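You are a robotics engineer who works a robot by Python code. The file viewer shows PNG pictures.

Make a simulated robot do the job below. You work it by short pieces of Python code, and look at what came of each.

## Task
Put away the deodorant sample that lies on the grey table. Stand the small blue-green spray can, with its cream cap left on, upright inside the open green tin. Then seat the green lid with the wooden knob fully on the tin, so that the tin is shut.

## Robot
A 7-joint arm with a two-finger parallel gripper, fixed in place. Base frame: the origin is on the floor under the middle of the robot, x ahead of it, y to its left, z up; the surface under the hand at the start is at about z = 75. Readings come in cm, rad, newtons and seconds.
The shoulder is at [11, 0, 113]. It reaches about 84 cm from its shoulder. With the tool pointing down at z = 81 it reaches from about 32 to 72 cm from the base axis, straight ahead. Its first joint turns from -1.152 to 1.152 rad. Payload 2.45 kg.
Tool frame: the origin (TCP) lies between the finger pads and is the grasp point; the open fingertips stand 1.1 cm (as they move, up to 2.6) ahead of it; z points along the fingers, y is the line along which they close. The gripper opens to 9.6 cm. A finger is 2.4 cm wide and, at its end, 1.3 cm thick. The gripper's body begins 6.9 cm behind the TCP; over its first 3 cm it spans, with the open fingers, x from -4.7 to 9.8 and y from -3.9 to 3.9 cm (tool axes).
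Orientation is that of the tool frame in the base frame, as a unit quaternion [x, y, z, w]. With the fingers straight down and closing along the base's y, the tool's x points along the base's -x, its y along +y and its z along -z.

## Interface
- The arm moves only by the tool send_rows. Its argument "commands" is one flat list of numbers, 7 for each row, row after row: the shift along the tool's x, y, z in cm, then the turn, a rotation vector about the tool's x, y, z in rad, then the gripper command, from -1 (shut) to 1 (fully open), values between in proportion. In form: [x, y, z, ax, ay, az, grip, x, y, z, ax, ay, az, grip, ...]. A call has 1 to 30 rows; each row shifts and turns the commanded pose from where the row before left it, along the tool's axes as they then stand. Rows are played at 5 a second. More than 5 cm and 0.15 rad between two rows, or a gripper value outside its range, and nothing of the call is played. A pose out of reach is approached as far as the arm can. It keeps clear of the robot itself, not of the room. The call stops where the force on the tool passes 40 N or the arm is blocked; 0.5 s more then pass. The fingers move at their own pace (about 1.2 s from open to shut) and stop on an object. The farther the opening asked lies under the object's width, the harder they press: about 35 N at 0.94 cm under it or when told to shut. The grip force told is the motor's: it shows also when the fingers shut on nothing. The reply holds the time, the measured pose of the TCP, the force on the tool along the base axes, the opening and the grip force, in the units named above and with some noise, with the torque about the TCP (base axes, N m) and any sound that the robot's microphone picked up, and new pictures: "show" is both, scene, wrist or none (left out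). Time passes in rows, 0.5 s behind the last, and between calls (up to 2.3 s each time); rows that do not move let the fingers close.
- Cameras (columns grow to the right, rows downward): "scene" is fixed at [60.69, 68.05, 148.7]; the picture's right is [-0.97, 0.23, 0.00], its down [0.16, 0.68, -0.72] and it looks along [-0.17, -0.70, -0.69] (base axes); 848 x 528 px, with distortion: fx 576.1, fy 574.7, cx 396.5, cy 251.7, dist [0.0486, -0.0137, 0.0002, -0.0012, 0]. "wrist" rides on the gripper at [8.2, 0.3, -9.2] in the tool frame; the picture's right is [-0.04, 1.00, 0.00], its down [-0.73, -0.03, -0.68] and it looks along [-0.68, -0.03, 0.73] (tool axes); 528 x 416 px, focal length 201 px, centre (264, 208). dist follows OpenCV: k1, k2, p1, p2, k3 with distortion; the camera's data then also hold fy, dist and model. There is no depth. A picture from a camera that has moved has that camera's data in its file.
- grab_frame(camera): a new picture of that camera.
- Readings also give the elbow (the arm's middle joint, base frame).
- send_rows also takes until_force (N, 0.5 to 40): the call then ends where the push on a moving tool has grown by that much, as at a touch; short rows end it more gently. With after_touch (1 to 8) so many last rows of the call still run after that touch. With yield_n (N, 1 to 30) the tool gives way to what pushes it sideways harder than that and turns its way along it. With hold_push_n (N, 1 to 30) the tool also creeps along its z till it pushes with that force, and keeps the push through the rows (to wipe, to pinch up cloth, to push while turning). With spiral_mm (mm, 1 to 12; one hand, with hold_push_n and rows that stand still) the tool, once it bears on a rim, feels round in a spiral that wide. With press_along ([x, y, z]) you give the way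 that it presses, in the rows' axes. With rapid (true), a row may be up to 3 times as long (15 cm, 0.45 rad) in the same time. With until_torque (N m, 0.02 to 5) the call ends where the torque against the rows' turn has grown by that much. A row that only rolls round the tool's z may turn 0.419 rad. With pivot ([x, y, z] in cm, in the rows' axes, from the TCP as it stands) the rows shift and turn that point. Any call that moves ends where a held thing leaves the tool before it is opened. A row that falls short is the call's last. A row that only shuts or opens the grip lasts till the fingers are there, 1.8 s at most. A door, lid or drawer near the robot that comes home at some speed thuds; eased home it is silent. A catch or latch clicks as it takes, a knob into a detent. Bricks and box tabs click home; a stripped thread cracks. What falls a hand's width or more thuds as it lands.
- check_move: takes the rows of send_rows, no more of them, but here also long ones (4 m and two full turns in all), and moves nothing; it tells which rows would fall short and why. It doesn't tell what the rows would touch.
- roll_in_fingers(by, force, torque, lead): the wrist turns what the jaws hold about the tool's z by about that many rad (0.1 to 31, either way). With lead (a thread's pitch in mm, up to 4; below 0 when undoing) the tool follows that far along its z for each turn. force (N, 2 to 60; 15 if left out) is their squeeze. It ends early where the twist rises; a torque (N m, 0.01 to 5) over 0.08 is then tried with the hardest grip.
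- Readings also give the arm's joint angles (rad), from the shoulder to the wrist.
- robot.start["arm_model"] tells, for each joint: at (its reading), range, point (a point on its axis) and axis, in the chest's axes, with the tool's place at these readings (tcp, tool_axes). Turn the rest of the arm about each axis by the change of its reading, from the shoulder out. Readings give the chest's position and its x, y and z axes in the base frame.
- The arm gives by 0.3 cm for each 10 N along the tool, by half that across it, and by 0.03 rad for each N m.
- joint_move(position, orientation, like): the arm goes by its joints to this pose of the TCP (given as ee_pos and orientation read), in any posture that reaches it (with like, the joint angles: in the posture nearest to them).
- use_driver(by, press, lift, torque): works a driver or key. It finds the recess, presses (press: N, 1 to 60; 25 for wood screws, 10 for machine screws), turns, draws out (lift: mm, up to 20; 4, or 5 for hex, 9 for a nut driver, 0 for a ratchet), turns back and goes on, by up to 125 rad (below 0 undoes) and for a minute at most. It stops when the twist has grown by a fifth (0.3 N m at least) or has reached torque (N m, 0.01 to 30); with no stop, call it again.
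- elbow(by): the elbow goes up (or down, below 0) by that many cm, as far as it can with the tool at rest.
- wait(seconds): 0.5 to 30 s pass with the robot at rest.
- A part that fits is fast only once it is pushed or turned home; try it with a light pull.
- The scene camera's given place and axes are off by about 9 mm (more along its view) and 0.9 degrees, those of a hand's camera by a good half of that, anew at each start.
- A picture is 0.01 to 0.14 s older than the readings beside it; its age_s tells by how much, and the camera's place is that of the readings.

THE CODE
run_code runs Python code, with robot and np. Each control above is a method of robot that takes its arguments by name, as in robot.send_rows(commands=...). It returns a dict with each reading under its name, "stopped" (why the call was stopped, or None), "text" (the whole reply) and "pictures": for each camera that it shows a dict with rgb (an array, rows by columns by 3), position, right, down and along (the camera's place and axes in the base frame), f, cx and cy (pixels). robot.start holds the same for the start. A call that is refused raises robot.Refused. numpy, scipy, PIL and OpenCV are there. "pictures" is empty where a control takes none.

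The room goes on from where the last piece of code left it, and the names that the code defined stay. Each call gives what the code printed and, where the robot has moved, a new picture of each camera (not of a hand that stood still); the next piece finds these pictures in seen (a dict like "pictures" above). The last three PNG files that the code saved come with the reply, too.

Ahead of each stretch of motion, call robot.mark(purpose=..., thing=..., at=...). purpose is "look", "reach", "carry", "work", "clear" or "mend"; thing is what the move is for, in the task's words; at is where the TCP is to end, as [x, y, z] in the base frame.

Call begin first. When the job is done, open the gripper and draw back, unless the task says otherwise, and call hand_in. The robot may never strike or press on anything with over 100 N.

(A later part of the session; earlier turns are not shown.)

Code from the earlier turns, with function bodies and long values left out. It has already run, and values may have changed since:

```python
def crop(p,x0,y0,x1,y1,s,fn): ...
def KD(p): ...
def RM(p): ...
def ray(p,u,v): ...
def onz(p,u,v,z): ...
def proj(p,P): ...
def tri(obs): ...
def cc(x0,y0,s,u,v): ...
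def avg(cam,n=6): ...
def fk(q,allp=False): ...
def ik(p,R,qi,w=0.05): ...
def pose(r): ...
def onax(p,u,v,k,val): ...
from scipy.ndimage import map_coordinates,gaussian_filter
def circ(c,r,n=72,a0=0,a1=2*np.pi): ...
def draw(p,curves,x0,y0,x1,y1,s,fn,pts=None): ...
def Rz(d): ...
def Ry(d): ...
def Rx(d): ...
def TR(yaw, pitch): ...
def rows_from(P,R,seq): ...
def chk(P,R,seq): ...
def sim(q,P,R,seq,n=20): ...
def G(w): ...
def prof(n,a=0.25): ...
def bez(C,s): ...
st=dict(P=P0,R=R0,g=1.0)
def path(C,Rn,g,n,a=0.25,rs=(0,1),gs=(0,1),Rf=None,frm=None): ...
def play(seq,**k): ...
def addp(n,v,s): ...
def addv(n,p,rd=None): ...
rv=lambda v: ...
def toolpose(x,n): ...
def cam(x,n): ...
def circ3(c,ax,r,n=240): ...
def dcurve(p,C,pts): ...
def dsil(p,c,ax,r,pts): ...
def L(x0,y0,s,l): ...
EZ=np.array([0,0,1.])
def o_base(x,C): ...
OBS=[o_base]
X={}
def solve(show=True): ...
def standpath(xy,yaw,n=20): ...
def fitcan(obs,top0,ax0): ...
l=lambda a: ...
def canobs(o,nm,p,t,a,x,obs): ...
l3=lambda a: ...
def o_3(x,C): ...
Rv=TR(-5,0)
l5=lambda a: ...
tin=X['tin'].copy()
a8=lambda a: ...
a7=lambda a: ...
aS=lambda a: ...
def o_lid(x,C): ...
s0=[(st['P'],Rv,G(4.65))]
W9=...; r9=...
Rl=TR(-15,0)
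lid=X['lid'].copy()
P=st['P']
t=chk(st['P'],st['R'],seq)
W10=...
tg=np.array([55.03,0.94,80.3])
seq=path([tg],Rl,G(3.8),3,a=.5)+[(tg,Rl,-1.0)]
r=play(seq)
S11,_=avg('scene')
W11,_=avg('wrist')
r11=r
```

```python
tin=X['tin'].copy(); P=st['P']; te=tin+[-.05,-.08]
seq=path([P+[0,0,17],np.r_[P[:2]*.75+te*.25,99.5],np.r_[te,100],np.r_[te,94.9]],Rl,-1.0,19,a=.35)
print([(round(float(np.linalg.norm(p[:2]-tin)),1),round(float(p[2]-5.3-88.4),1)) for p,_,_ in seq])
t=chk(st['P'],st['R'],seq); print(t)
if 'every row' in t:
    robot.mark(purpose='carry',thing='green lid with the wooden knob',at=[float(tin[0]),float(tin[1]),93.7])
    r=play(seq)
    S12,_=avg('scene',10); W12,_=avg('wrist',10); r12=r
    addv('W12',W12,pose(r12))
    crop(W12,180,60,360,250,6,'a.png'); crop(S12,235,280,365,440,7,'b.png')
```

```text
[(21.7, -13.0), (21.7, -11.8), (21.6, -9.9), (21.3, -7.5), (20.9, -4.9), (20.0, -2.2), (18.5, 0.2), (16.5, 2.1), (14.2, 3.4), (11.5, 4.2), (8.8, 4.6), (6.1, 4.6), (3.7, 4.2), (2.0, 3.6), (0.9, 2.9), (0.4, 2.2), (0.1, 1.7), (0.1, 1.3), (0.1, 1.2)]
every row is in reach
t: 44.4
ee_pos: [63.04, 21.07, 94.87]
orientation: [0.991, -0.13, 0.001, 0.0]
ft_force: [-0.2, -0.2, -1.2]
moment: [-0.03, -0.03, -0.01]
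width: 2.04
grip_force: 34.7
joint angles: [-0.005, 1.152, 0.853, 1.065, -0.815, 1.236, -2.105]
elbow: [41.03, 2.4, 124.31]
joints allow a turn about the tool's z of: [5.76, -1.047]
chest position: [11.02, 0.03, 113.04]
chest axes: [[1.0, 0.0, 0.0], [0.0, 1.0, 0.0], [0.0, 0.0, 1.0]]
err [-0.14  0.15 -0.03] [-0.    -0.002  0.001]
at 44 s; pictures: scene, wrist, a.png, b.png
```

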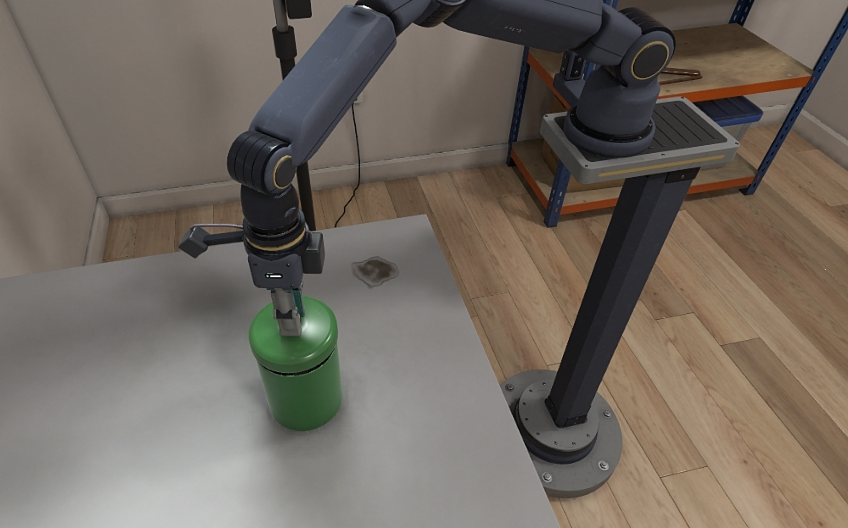

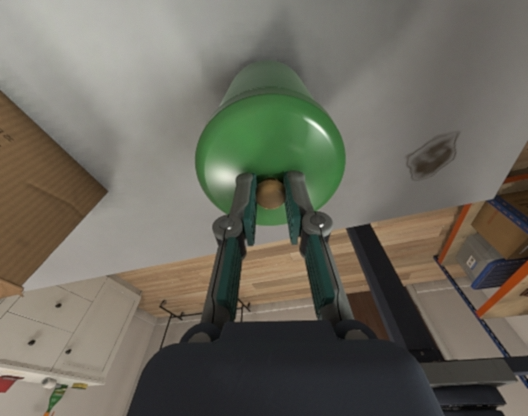

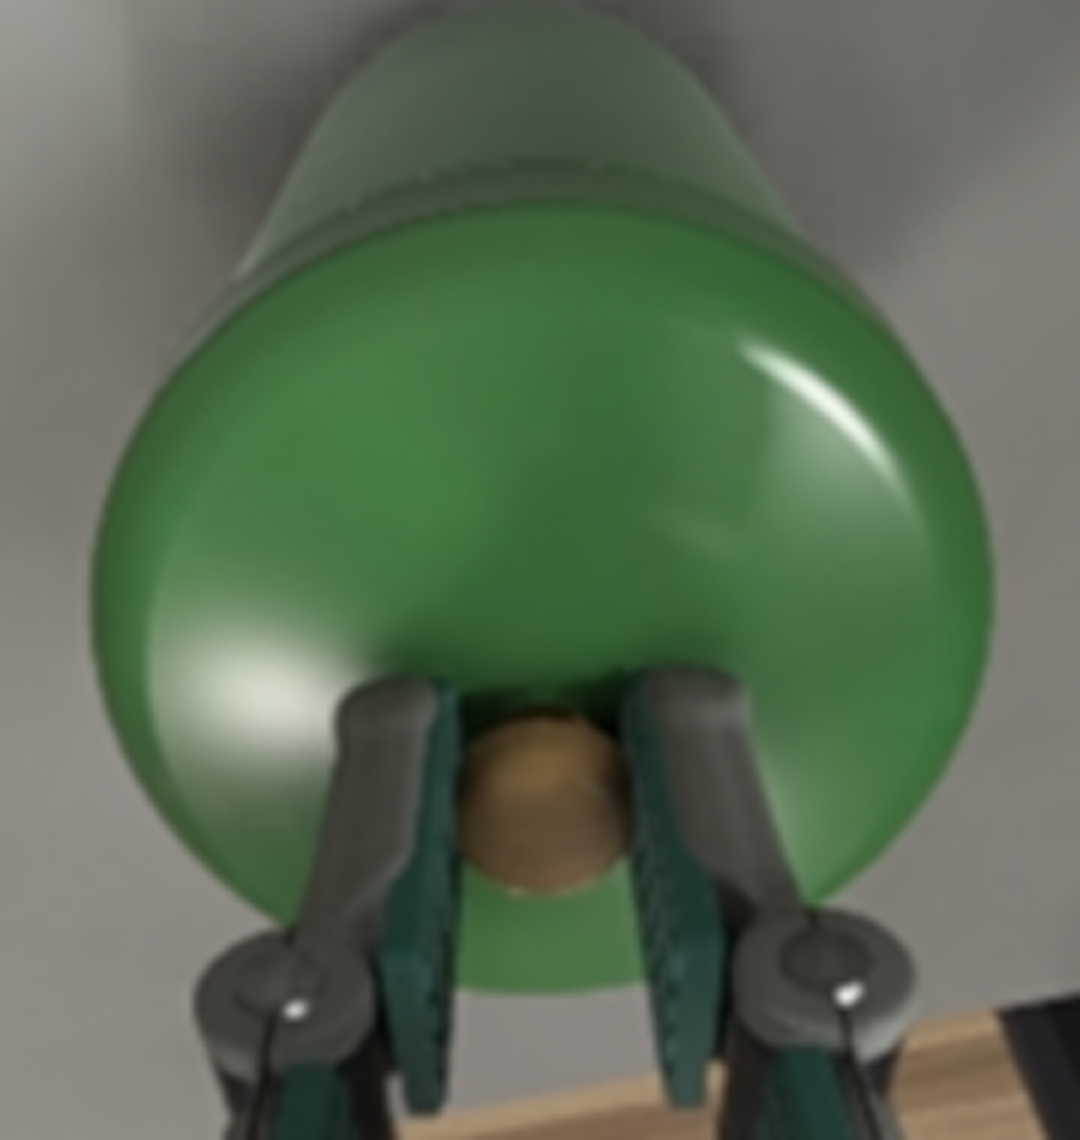

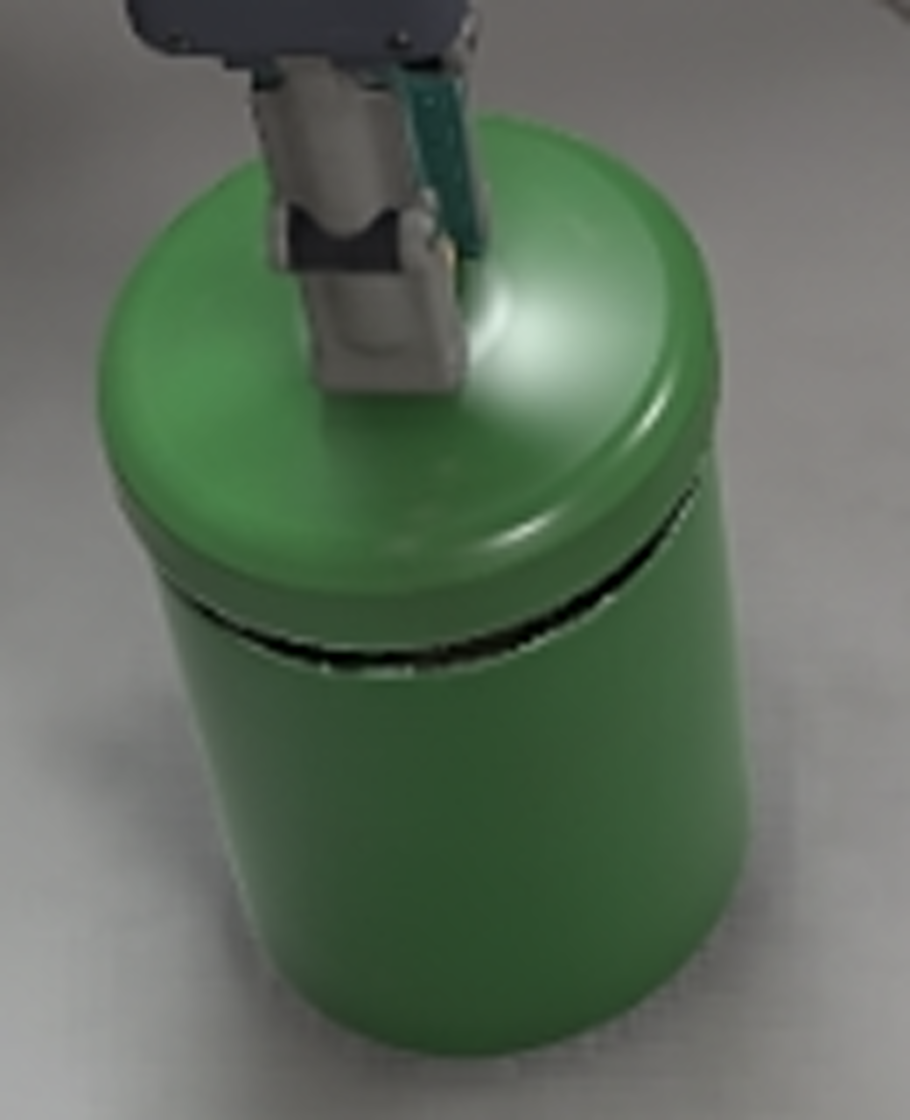

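```python
addv('W9',W9,pose(r9))
def refine(p,pts,ctr,rng=2.0):
    im=gaussian_filter(p['rgb'].astype(float),(.5,.5,0)); out=[]
    for q in np.array(pts):
        n=q-np.array(ctr); n/=np.linalg.norm(n); tt=np.array([-n[1],n[0]]); s=np.linspace(-rng,rng,41)
        pr=np.mean([[map_coordinates(im[...,c],[(q[1]+s*n[1]+k*tt[1]),(q[0]+s*n[0]+k*tt[0])],order=3) for c in range(3)] for k in (-1,0,1)],0)
        g=np.linalg.norm(np.gradient(pr,axis=1),axis=0); out.append(q+s[g.argmax()]*n)
    return np.array(out)
w6=lambda a:L(180,60,6,a); s7=lambda a:L(235,280,7,a)
sh12=refine(W12,w6([(250,898),(170,815),(115,715),(90,600),(105,495),(150,400),(470,990),(540,994),(620,985),(850,880),(930,785),(980,680),(995,580),(980,480),(935,390)]),w6([(542,595)])[0])
sh10=refine(W10,w6([(175,730),(148,650),(137,560),(155,460),(400,915),(480,935),(560,941),(730,908),(930,735),(968,650)]),w6([(558,560)])[0])
sh11=refine(W11,w6([(250,898),(170,815),(115,715),(90,600),(105,495),(470,990),(540,994),(930,785),(980,680)]),w6([(542,595)])[0])
bt12=w6([(345,204),(420,174),(545,159),(610,166)])
shS=refine(S12,s7([(97,385),(115,295),(170,222),(235,170),(500,116),(590,145),(665,208),(708,285)]),s7([(408,355)])[0])
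btS=s7([(200,607),(260,636),(330,651),(400,653),(480,641),(560,607),(630,560),(680,505)])
rimW9=L(150,40,4,[(240,565),(218,470),(232,390),(275,315),(335,263),(410,228),(485,218),(570,230),(660,277),(720,345),(750,440),(742,515),(720,565)])
addp('lh',[.15,0,5.3],1)
def o_fin(x,C):
    o={}; zt=x['zt'][0]; hs=x['zs'][0]-zt; rl=x['rl'][0]
    o['rim9']=dcurve(C['W9'],circ3([*x['tin'],x['zr'][0]],EZ,x['rt'][0]),rimW9)
    o['sh10']=dcurve(C['W10'],circ3([*x['lid'],zt+hs],EZ,rl),sh10)
    o['k10']=proj(C['W10'],[*x['lid'],x['zk'][0]])[0]-w6([(562,752)])[0]
    P11,R11=toolpose(x,'W11'); up=R11.T@EZ; c11=P11+R11@x['lh']
    o['on']=np.r_[(c11[2]-zt)/.04,(c11[:2]-x['lid'])/.15]
    o['sh11']=dcurve(C['T'],circ3(x['lh']+up*hs,up,rl),np.r_[sh11,sh12]); o['bt12']=dcurve(C['T'],circ3(x['lh'],up,rl),bt12)
    o['k12']=proj(C['T'],x['lh']+up*(x['zk'][0]-zt))[0]-w6([(546,805)])[0]
    Pq,Rq=toolpose(x,'W12'); c=Pq+Rq@x['lh']; u=Rq@up
    o['shS']=dcurve(C['S'],circ3(c+u*hs,u,rl),shS[[0,1,6,7]]); o['btS']=dcurve(C['S'],circ3(c,u,rl),btS)
    o['tb12']=dsil(C['W12'],np.array([*x['tin'],80]),EZ,x['rb'][0],w6([(300,152),(250,255),(720,112),(780,203)]))*.5
    return o
OBS.append(o_fin); solve()
Pq,Rq=toolpose(X,'W12'); P11,R11=toolpose(X,'W11'); lc=Pq+Rq@X['lh']; lu=Rq@R11.T@EZ
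print('lid bottom',lc,lu,'tin',X['tin'],X['zr'])
draw(dict(cam(X,'S'),rgb=S12['rgb']),[circ(lc,X['rl'][0]),circ(lc+EZ*(X['zs'][0]-X['zt'][0]),X['rl'][0]),circ([*X['tin'],X['zt'][0]],X['rb'][0])],235,280,365,440,7,'a.png')
```

```text
wt [ 0.304 -0.403  0.248] +- [0.047 0.022 0.063]
wr [-0.004  0.003  0.007] +- [0.001 0.001 0.002]
stt [ 0.704 -0.047  0.167] +- [0.185 0.14  0.175]
sr [ 0.006  0.004 -0.003] +- [0.002 0.002 0.002]
zt [74.953] +- [0.065]
tin [63.224 21.   ] +- [0.044 0.033]
rt [5.203] +- [0.013]
zr [88.403] +- [0.059]
rb [5.201] +- [0.025]
can [61.434 34.432] +- [0.053 0.047]
cyaw [0.066] +- [0.004]
rc [1.738] +- [0.009]
s [2.793 3.887 8.273 9.876] +- [0.017 0.021 0.031 0.037]
corner [ 35.232 -14.698] +- [0.12  0.144]
boxc [58.584 52.218] +- [0.074 0.093]
edge [-0.] +- [0.2]
tipx [1.154] +- [0.021]
tipz [1.033] +- [0.065]
basez [-3.266] +- [0.066]
dz7 [0.969] +- [0.028]
kn [ 1.302  1.2   -3.662] +- [0.061 0.038 0.07 ]
dw [0.069] +- [0.025]
W0t [-0.     0.028 -0.009] +- [0.059 0.062 0.061]
W0r [-0.001 -0.     0.001] +- [0.002 0.002 0.002]
W1t [-0.008 -0.003 -0.042] +- [0.044 0.041 0.039]
W1r [ 0.001  0.001 -0.001] +- [0.001 0.002 0.002]
W2t [-0. -0.  0.] +- [0.07 0.07 0.07]
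W2r [-0.  0.  0.] +- [0.002 0.002 0.002]
W3t [-0.05  -0.058  0.053] +- [0.067 0.042 0.058]
W3r [-0.     0.001 -0.001] +- [0.002 0.002 0.002]
c3 [56.588 34.031 85.323] +- [0.056 0.044 0.062]
a3 [ 0.074 -0.014] +- [0.004 0.004]
dz35 [1.533] +- [0.035]
c2 [ 4.559 -0.053  0.935] +- [0.048 0.018 0.076]
a2 [-0.015 -0.127] +- [0.003 0.005]
W5t [ 0.  0. -0.] +- [0.07 0.07 0.07]
W5r [-0.  0.  0.] +- [0.002 0.002 0.002]
W7t [-0.    -0.021  0.049] +- [0.038 0.038 0.053]
W7r [ 0.  0. -0.] +- [0.002 0.002 0.002]
W8t [ 0.002  0.084 -0.049] +- [0.034 0.032 0.037]
W8r [ 0. -0.  0.] +- [0.001 0.002 0.001]
lid [55.082  1.052] +- [0.056 0.046]
rl [5.457] +- [0.021]
zk [78.819] +- [0.07]
zs [76.582] +- [0.076]
W10t [0.075 0.025 0.007] +- [0.052 0.048 0.049]
W10r [ 0. -0.  0.] +- [0.002 0.002 0.002]
W11t [ 0.004 -0.014  0.028] +- [0.056 0.056 0.046]
W11r [-0.001 -0.001 -0.   ] +- [0.002 0.002 0.002]
W12t [-0.025  0.031 -0.016] +- [0.042 0.051 0.059]
W12r [-0.     0.001  0.   ] +- [0.002 0.002 0.002]
W9t [ 0.002 -0.07  -0.019] +- [0.034 0.035 0.048]
W9r [-0. -0. -0.] +- [0.002 0.002 0.002]
lh [0.146 0.015 5.372] +- [0.045 0.015 0.068]
{'rimS': 0.3, 'rimW0': 0.5, 'rimW1': 0.21, 'botS': 0.25, 'botW0': 0.23, 'botW1': 0.31, 'rb': 0.22, 'cW0': 0.44, 'cS0': 0.21, 'cW1': 0.18, 'cS1': 0.23, 'cW2': 0.26, 'cS2': 0.26, 'cW3': 0.09, 'cS3': 0.18, 'cW4': 0.3, 'cS4': 0.4, 'cW0s': 0.23, 'silW': 0.39, 'silS': 0.24, 'silW0': 0.16, 'corner': 0.2, 'box': 0.23, 'f96': 0.61, 'f70': 0.49, 'fS': 0.2, 'rimW3': 0.34, 'botW3': 0.31, 'box3': 0.11, 'c3W': 0.44, 'c3S': 0.39, 'c2W': 0.49, 'k35': 0.41, 'k35S': 0.38, 'rim7': 0.3, 'rim8': 0.33, 'l8': 0.24, 'l7': 0.12, 'lS': 0.13, 's8': 0.17, 'sS': 0.14, 'knob': 0.16, 'box78': 0.09, 'rim9': 0.32, 'sh10': 0.38, 'k10': 0.26, 'on': 0.07, 'sh11': 0.22, 'bt12': 0.36, 'k12': 0.36, 'shS':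 0.22, 'btS': 0.23, 'tb12': 0.38}
lid bottom [63.248 21.012 89.405] [0.003 0.004 1.   ] tin [63.224 21.   ] [88.403]
at 44 s; pictures: a.png
```

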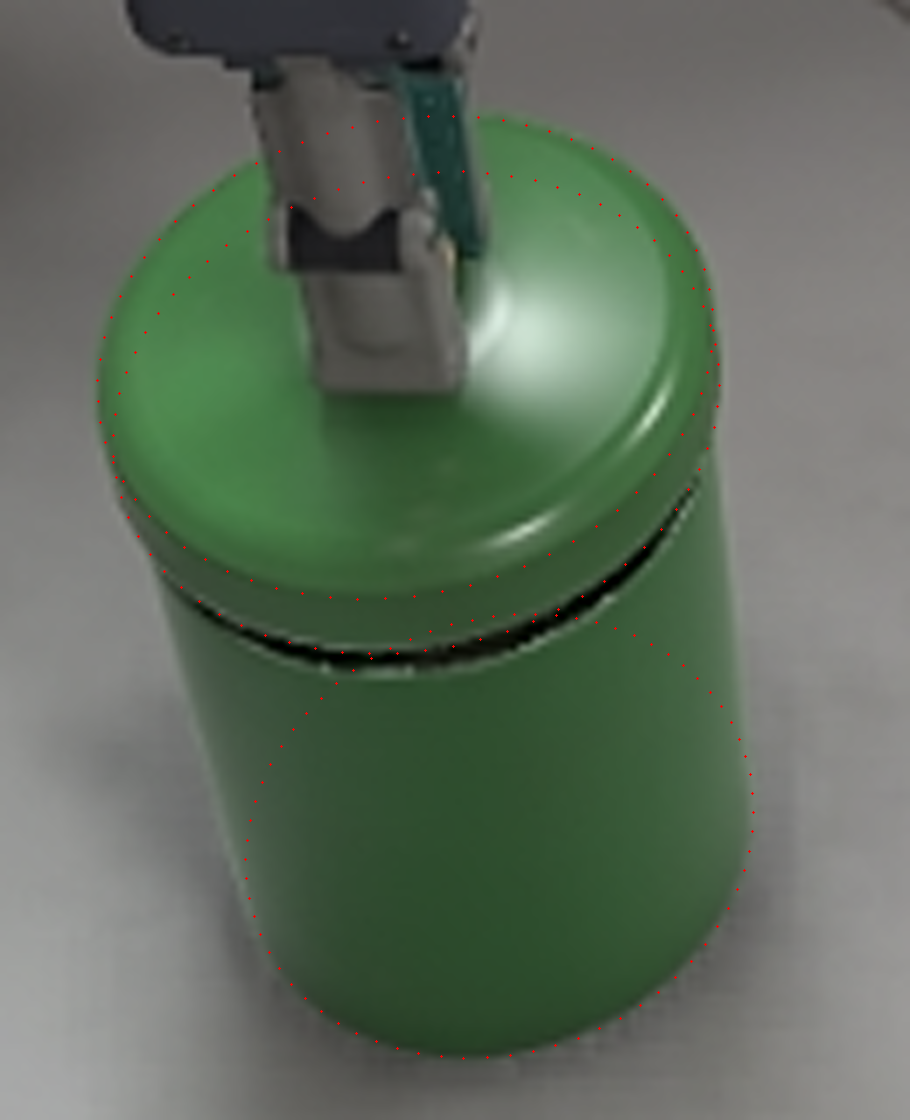

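```python
P=st['P'].copy(); Pc=P+[-.02,-.01,0]
seq=[(Pc-EZ*d,Rl,-1.0) for d in np.r_[.3,.6,np.arange(.8,3.01,.2)]]
robot.mark(purpose='carry',thing='green lid with the wooden knob',at=[float(Pc[0]),float(Pc[1]),92.3])
r=play(seq,until_force=6)
if r['stopped']: st['P']=np.r_[Pc[:2],r['ee_pos'][2]]; st['R']=Rl
S13,_=avg('scene',10); W13,_=avg('wrist',10); r13=r
crop(W13,180,60,360,250,6,'a.png'); crop(S13,235,280,365,440,7,'b.png')
```

```text
t: 47.8
ee_pos: [63.04, 21.0, 92.45]
orientation: [0.991, -0.13, 0.002, -0.001]
ft_force: [0.5, -0.6, 1.8]
moment: [0.01, 0.01, 0.03]
width: 2.04
grip_force: 35.2
joint angles: [-0.01, 1.185, 0.833, 1.073, -0.827, 1.19, -2.098]
elbow: [41.66, 2.47, 123.67]
joints allow a turn about the tool's z of: [5.76, -1.047]
chest position: [11.02, 0.03, 113.04]
chest axes: [[1.0, 0.0, 0.0], [0.0, 1.0, 0.0], [0.0, 0.0, 1.0]]
stopped in row 14: the force on the tool changed by as much as was asked; the commanded pose now lies on the row's line, as far along as the tool got
err [-0.12  0.09  0.55] [ 0.001 -0.004  0.001]
at 48 s; pictures: scene, wrist, a.png, b.png
```

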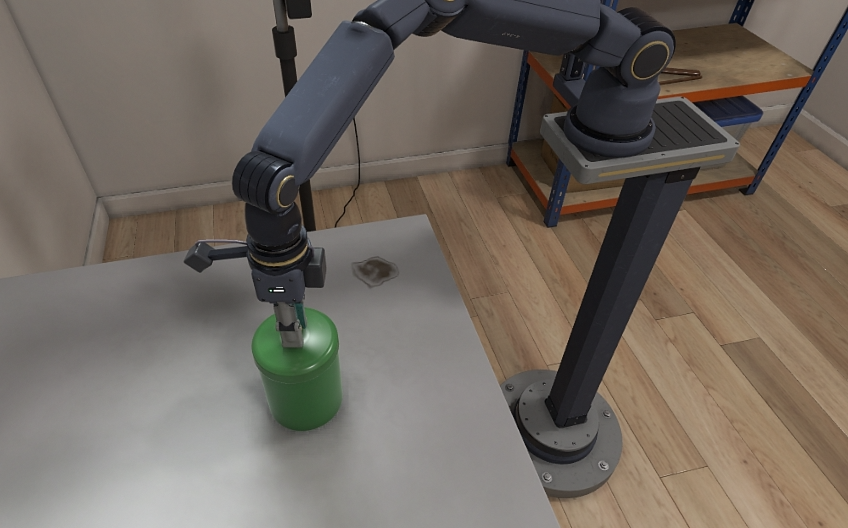

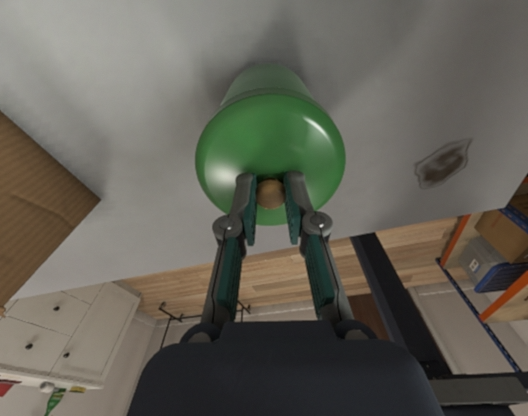

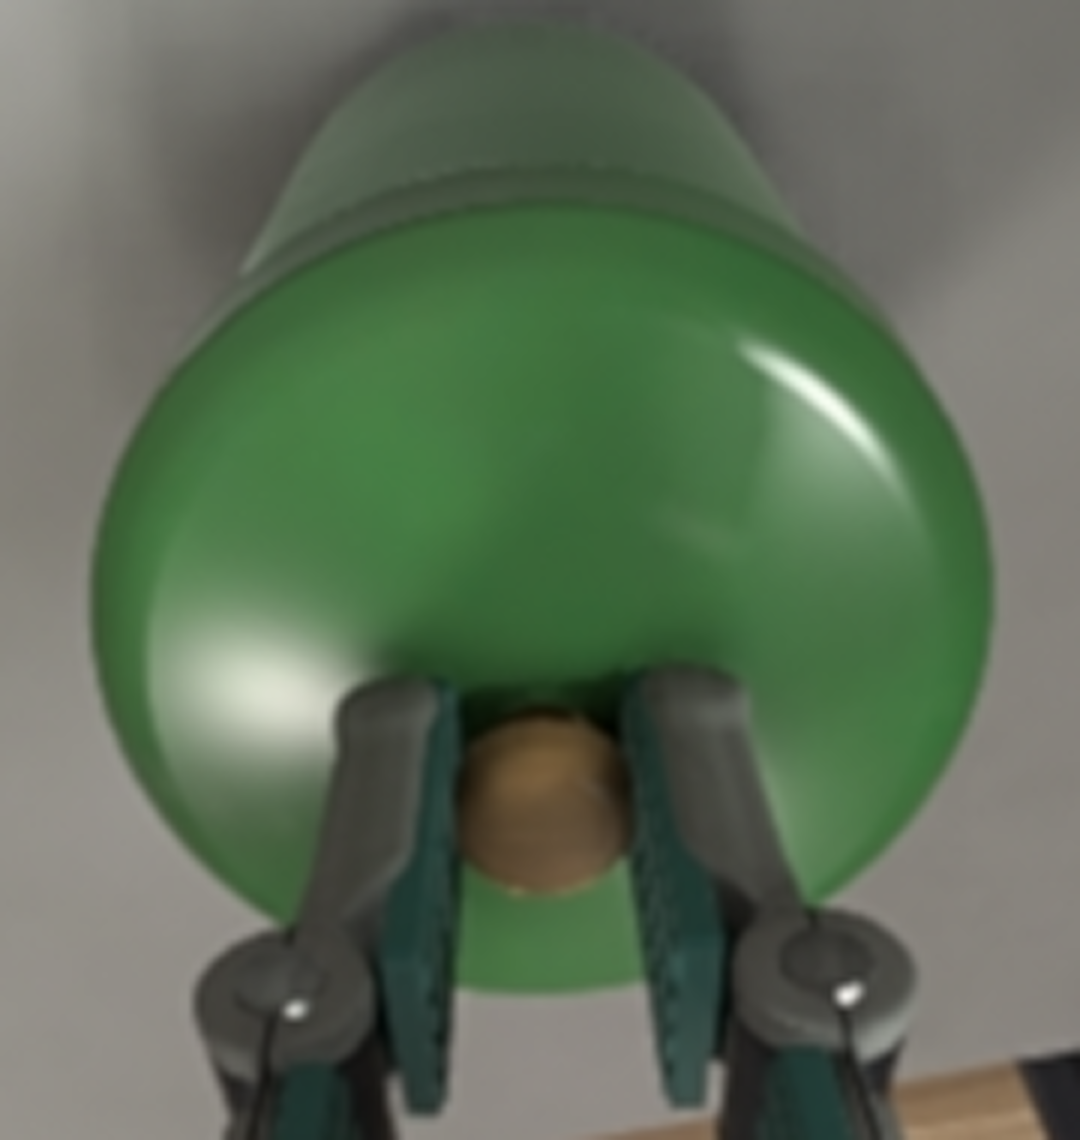

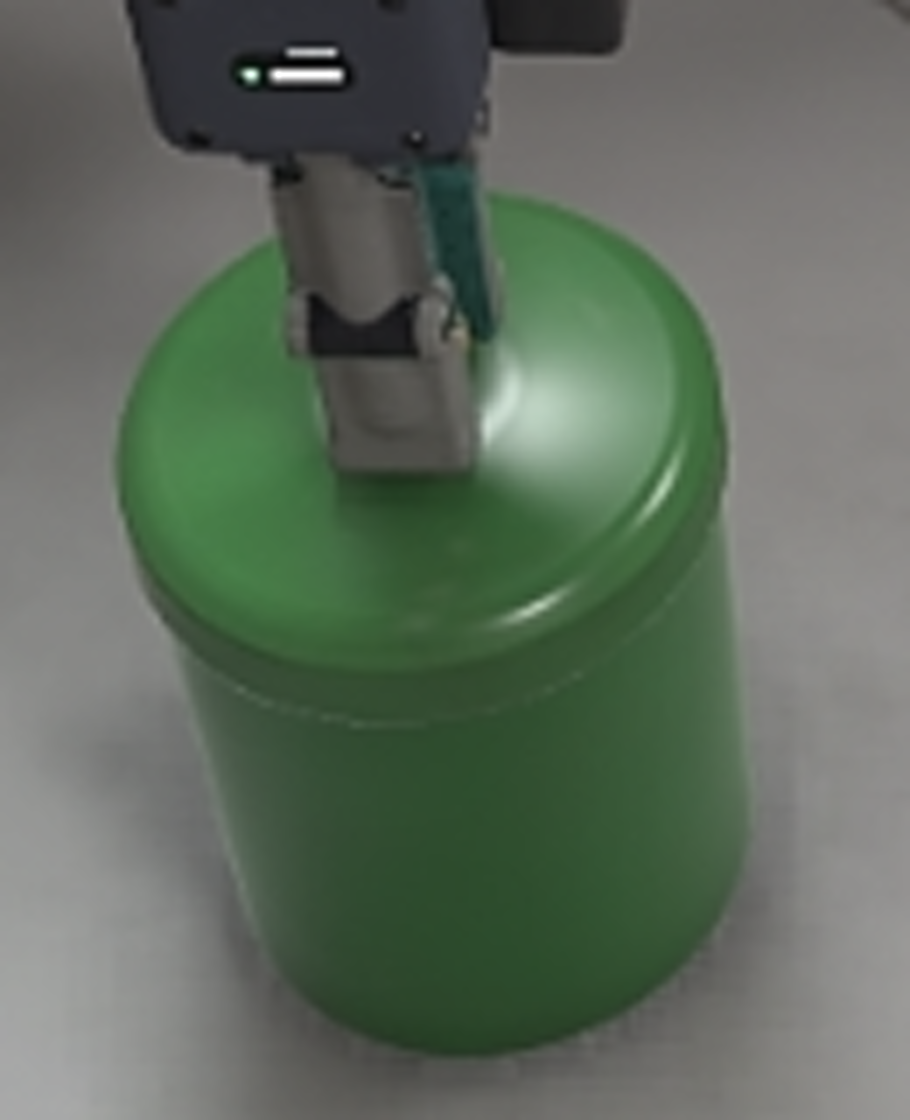

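```python
robot.mark(purpose='work',thing='green lid with the wooden knob',at=[63.05,21.0,92.3])
r=robot.send_rows(commands=[0,0,0,0,0,0,-1.0]*7,hold_push_n=20); print(r['text']); r14=r
S14,_=avg('scene',8); W14,_=avg('wrist',8)
crop(W14,180,60,360,250,6,'a.png'); crop(S14,235,280,365,440,7,'b.png')
```

```text
t: 49.3
ee_pos: [63.11, 21.06, 92.33]
orientation: [0.991, -0.13, 0.002, -0.001]
ft_force: [-3.9, -2.4, 19.2]
mean force: [-3.12, -1.9, 15.81]
moment: [-0.01, 0.05, 0.02]
width: 2.04
grip_force: 34.8
joint angles: [-0.01, 1.187, 0.831, 1.073, -0.829, 1.187, -2.096]
elbow: [41.68, 2.51, 123.15]
joints allow a turn about the tool's z of: [5.76, -1.047]
chest position: [10.98, 0.02, 113.04]
chest axes: [[1.0, 0.0, 0.0004], [0.0, 1.0, 0.0001], [-0.0004, -0.0001, 1.0]]
heard: snap
at 49 s; pictures: scene, wrist, a.png, b.png
```

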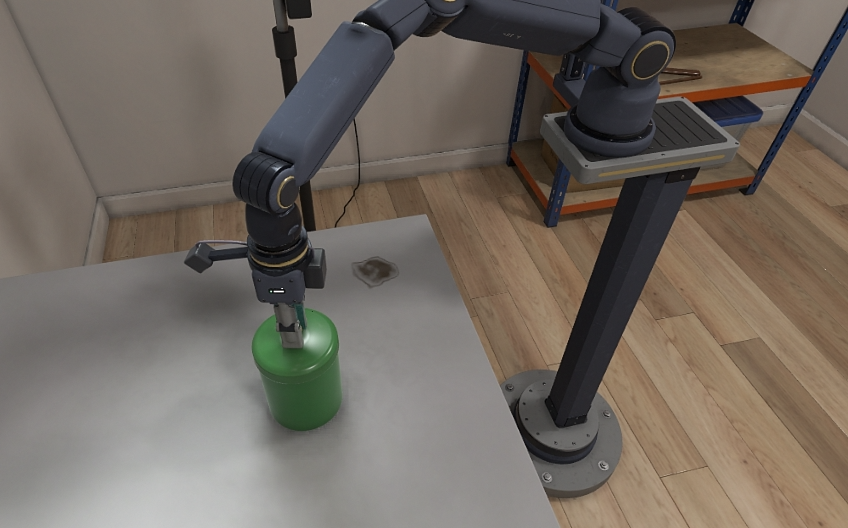

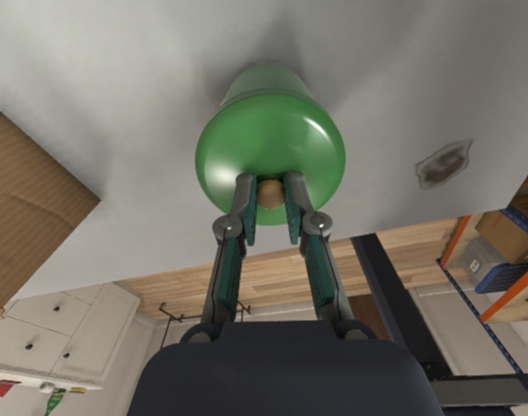

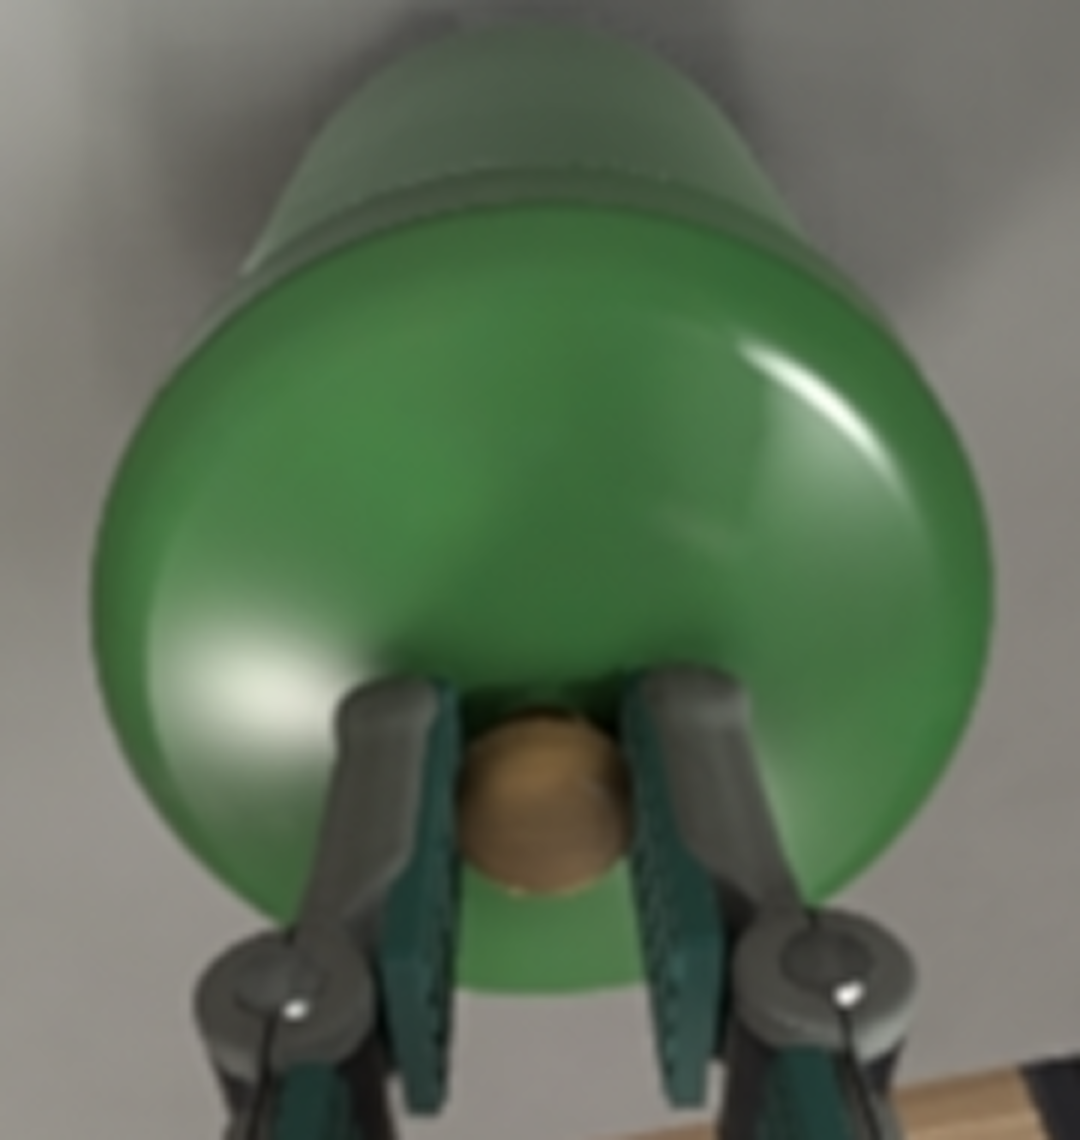

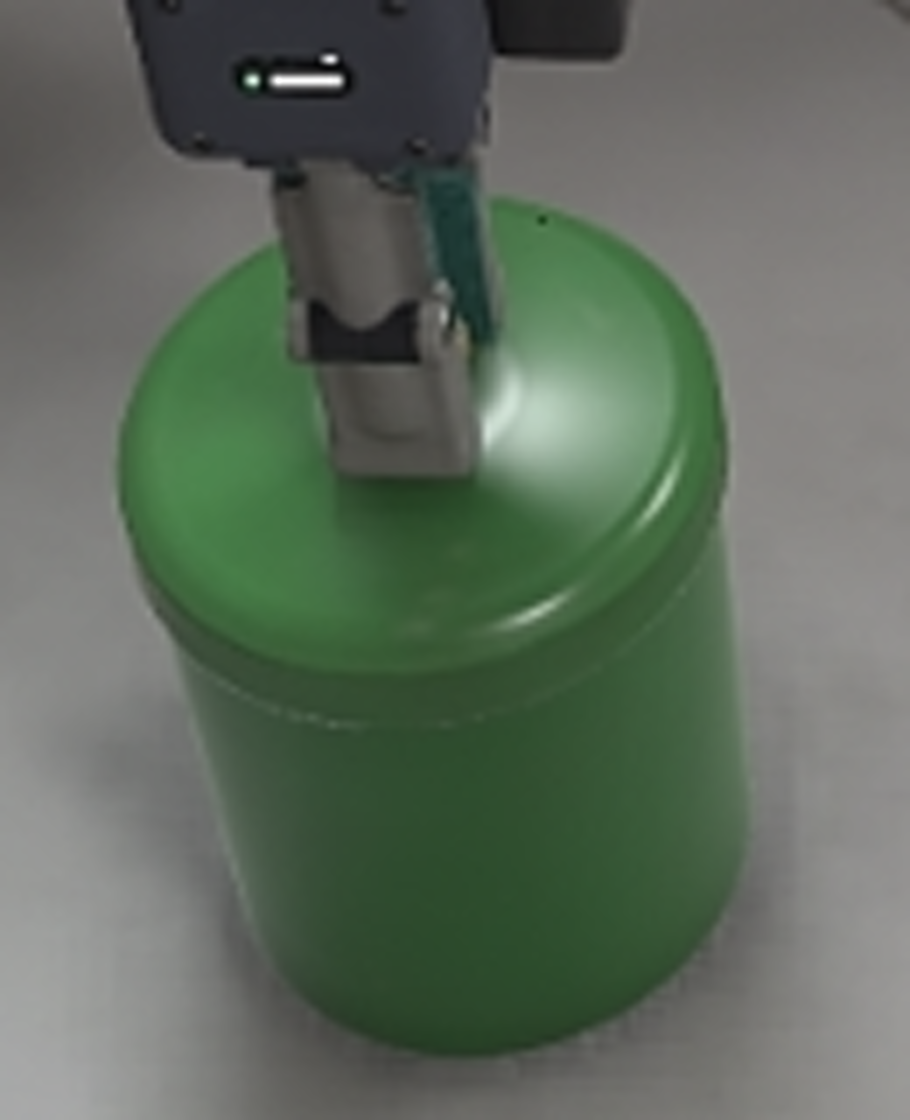

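```python
robot.mark(purpose='work',thing='green lid with the wooden knob',at=[63.05,21.0,92.55])
r=robot.send_rows(commands=[0,0,0,0,0,0,-1.0]*4,hold_push_n=1); print(r['text'])
fz=r['ft_force'][2]; up=0.28+max(0,fz)*0.03
r=robot.send_rows(commands=[0,0,-up/3,0,0,0,-1.0]*3+[0,0,0,0,0,0,-1.0]*3); print(r['text']); r15=r
S15,_=avg('scene',8); crop(S15,235,280,365,440,7,'b.png')
def edgev(p,u,v0,v1):
    im=p['rgb'].astype(float); g=(im[...,1]-(im[...,0]+im[...,2])/2)[v0:v1,u-3:u+4].mean(1); g=(g-g[-3:].mean())/(g[:3].mean()-g[-3:].mean()); return v0+g.sum()
print('tin foot row',[round(edgev(p,303,424,438),2) for p in (S12,S14,S15)],'lid far edge',[round(edgev(p,312,303,316),2) for p in (S13,S14,S15)])
```

```text
t: 50.3
ee_pos: [63.11, 21.06, 92.33]
orientation: [0.991, -0.13, 0.002, -0.001]
ft_force: [-0.2, -0.2, 0.2]
mean force: [-0.56, -0.71, 4.7]
moment: [0.03, -0.09, 0.01]
width: 2.04
grip_force: 34.9
joint angles: [-0.01, 1.185, 0.829, 1.077, -0.827, 1.185, -2.096]
elbow: [41.44, 2.35, 123.34]
joints allow a turn about the tool's z of: [5.76, -1.047]
chest position: [11.02, 0.03, 113.04]
chest axes: [[1.0, 0.0, 0.0], [0.0, 1.0, 0.0], [0.0, 0.0, 1.0]]
t: 51.6
ee_pos: [62.97, 21.16, 92.64]
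orientation: [0.991, -0.13, 0.001, 0.0]
ft_force: [-0.1, 0.0, -0.3]
mean force: [0.23, -0.31, -0.75]
moment: [0.05, -0.03, -0.01]
width: 2.04
grip_force: 35.4
joint angles: [-0.012, 1.18, 0.831, 1.077, -0.824, 1.192, -2.098]
elbow: [41.49, 2.54, 123.5]
joints allow a turn about the tool's z of: [5.76, -1.047]
chest position: [11.02, 0.03, 113.04]
chest axes: [[1.0, 0.0, 0.0], [0.0, 1.0, 0.0], [0.0, 0.0, 1.0]]
heard: pop
tin foot row [np.float64(430.73), np.float64(430.68), np.float64(430.77)] lid far edge [np.float64(308.78), np.float64(309.49), np.float64(307.89)]
at 52 s; pictures: scene, wrist, b.png
```

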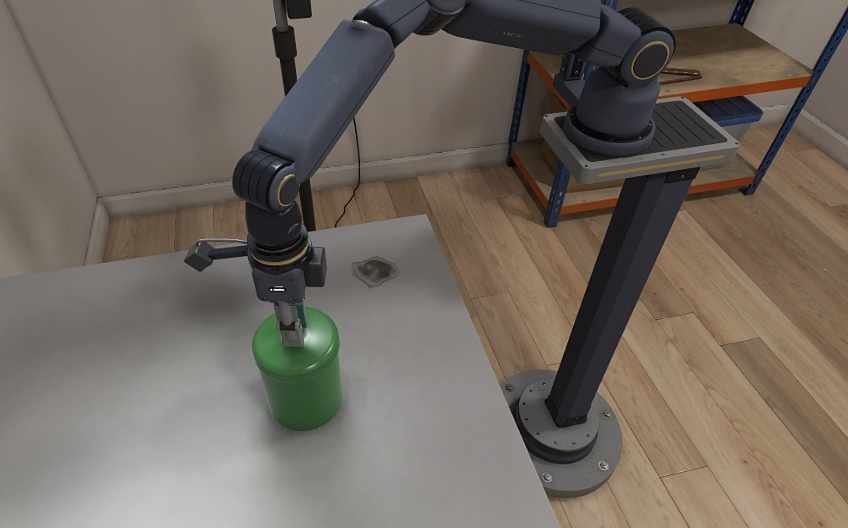

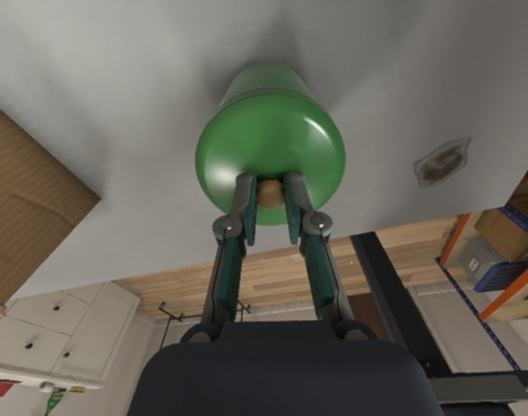

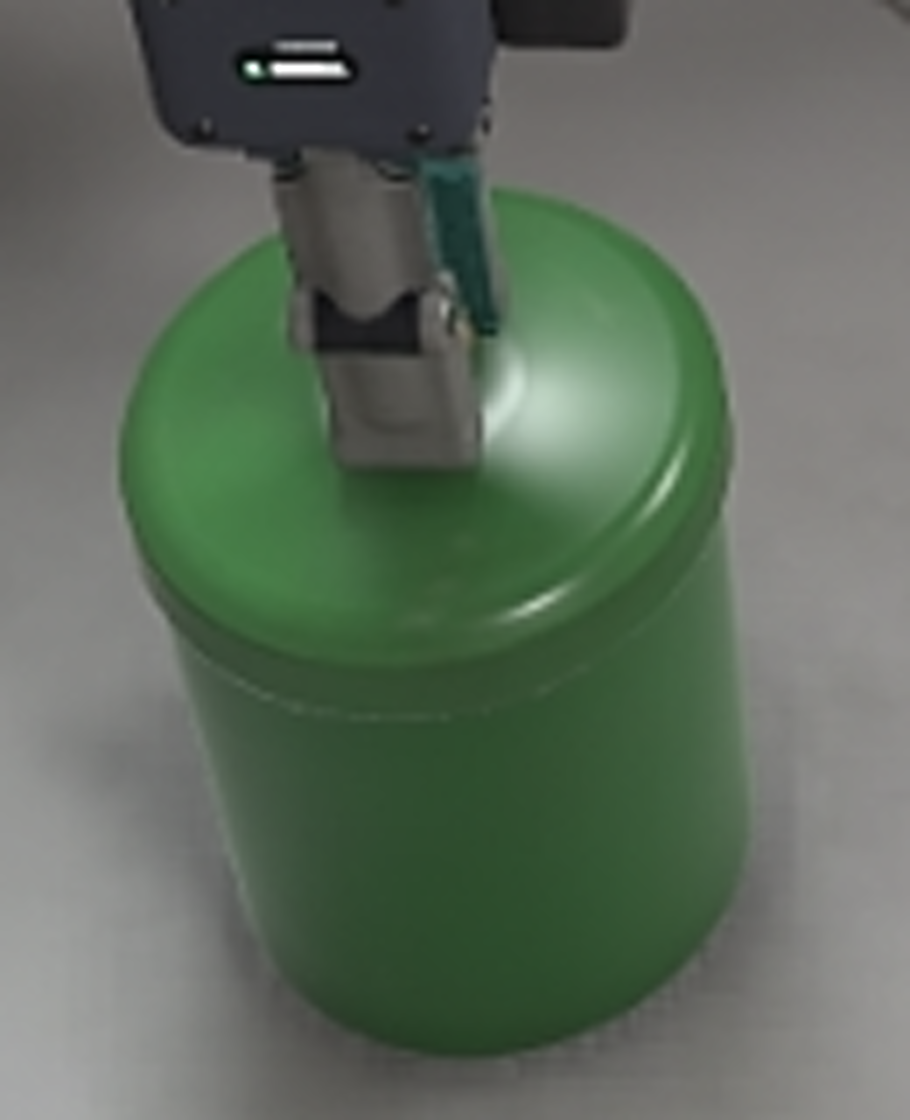

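```python
robot.mark(purpose='mend',thing='green lid with the wooden knob',at=[63.05,21.0,92.3])
z=lambda l:[float(v) for d in l for v in (0,0,d,0,0,0,-1.0)]
r=robot.send_rows(commands=z([-.25,-.45,-.5,-.4,-.2])); print(r['text'])
Sx,_=avg('scene',8); crop(Sx,235,280,365,440,7,'a.png')
print('tin foot row',[round(edgev(p,303,424,438),2) for p in (S12,Sx)])
r16=r
```

```text
t: 53.0
ee_pos: [62.97, 21.2, 94.52]
orientation: [0.991, -0.13, 0.001, 0.0]
ft_force: [-0.5, -0.1, -0.5]
moment: [0.02, 0.03, 0.0]
width: 2.04
grip_force: 34.9
joint angles: [-0.009, 1.15, 0.84, 1.072, -0.806, 1.222, -2.105]
elbow: [41.23, 2.25, 124.61]
joints allow a turn about the tool's z of: [5.76, -1.047]
chest position: [11.02, 0.03, 113.04]
chest axes: [[1.0, 0.0, 0.0], [0.0, 1.0, 0.0], [0.0, 0.0, 1.0]]
tin foot row [np.float64(430.73), np.float64(430.73)]
at 53 s; pictures: scene, wrist, a.png
```

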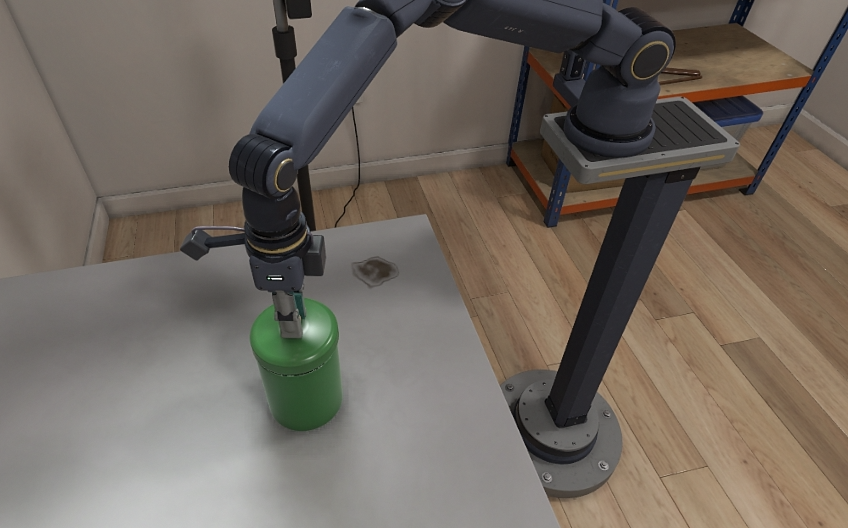

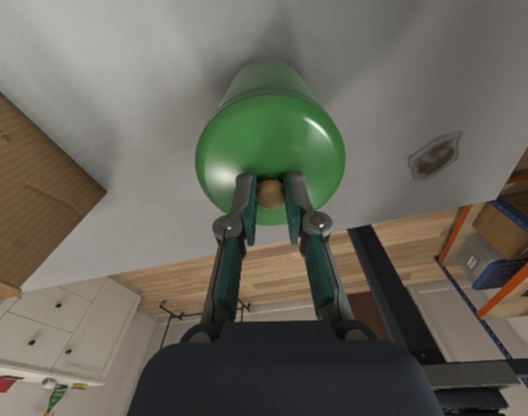

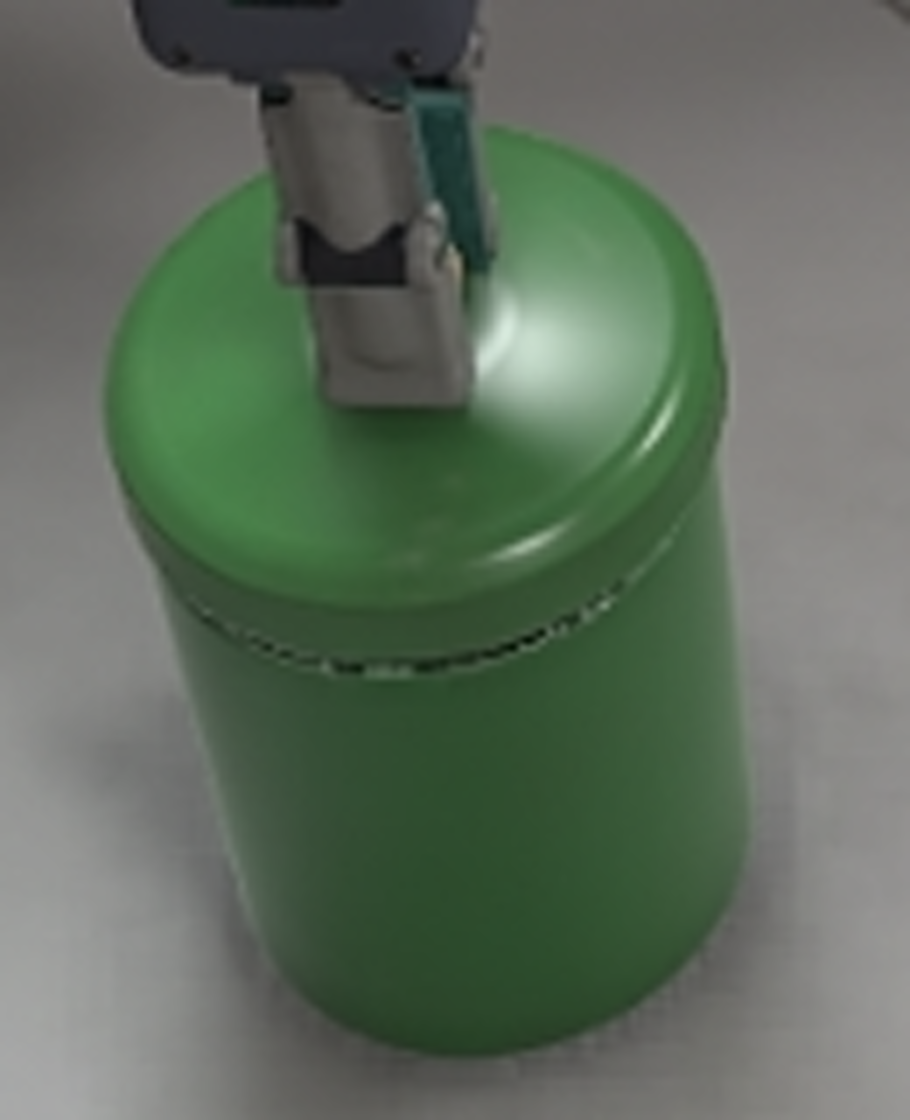

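```python
st['P']=np.array([63.11,21.06,94.5]); st['R']=Rl
Pc=st['P']+[.10,-.14,0]
seq=[(Pc-EZ*d,Rl,-1.0) for d in np.r_[.05,.2,np.arange(.4,2.81,.2)]]
r=play(seq,until_force=6)
if r['ee_pos'][2]<92.65:
    r=robot.send_rows(commands=[0,0,0,0,0,0,-1.0]*8,hold_push_n=28); print(r['text'])
S17,_=avg('scene',8); W17,_=avg('wrist',8); r17=r
crop(S17,235,280,365,440,7,'b.png')
print('tin foot row',[round(edgev(p,303,424,438),2) for p in (S12,S17)],'lid far edge',[round(edgev(p,312,303,316),2) for p in (S14,S17)])
```

```text
t: 55.0
ee_pos: [63.22, 20.86, 93.77]
orientation: [0.991, -0.13, 0.001, -0.001]
ft_force: [0.3, -0.2, -0.7]
moment: [-0.04, 0.0, 0.0]
width: 2.04
grip_force: 35.1
joint angles: [-0.007, 1.162, 0.833, 1.072, -0.81, 1.208, -2.108]
elbow: [41.31, 2.12, 123.92]
joints allow a turn about the tool's z of: [5.76, -1.047]
chest position: [11.02, 0.03, 113.04]
chest axes: [[1.0, 0.0, 0.0], [0.0, 1.0, 0.0], [0.0, 0.0, 1.0]]
stopped in row 8: the force on the tool changed by as much as was asked; the commanded pose now lies on the row's line, as far along as the tool got
err [ 0.01 -0.06  2.07] [ 0.002 -0.002  0.001]
tin foot row [np.float64(430.73), np.float64(430.67)] lid far edge [np.float64(309.49), np.float64(287.18)]
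at 55 s; pictures: scene, wrist, b.png
```

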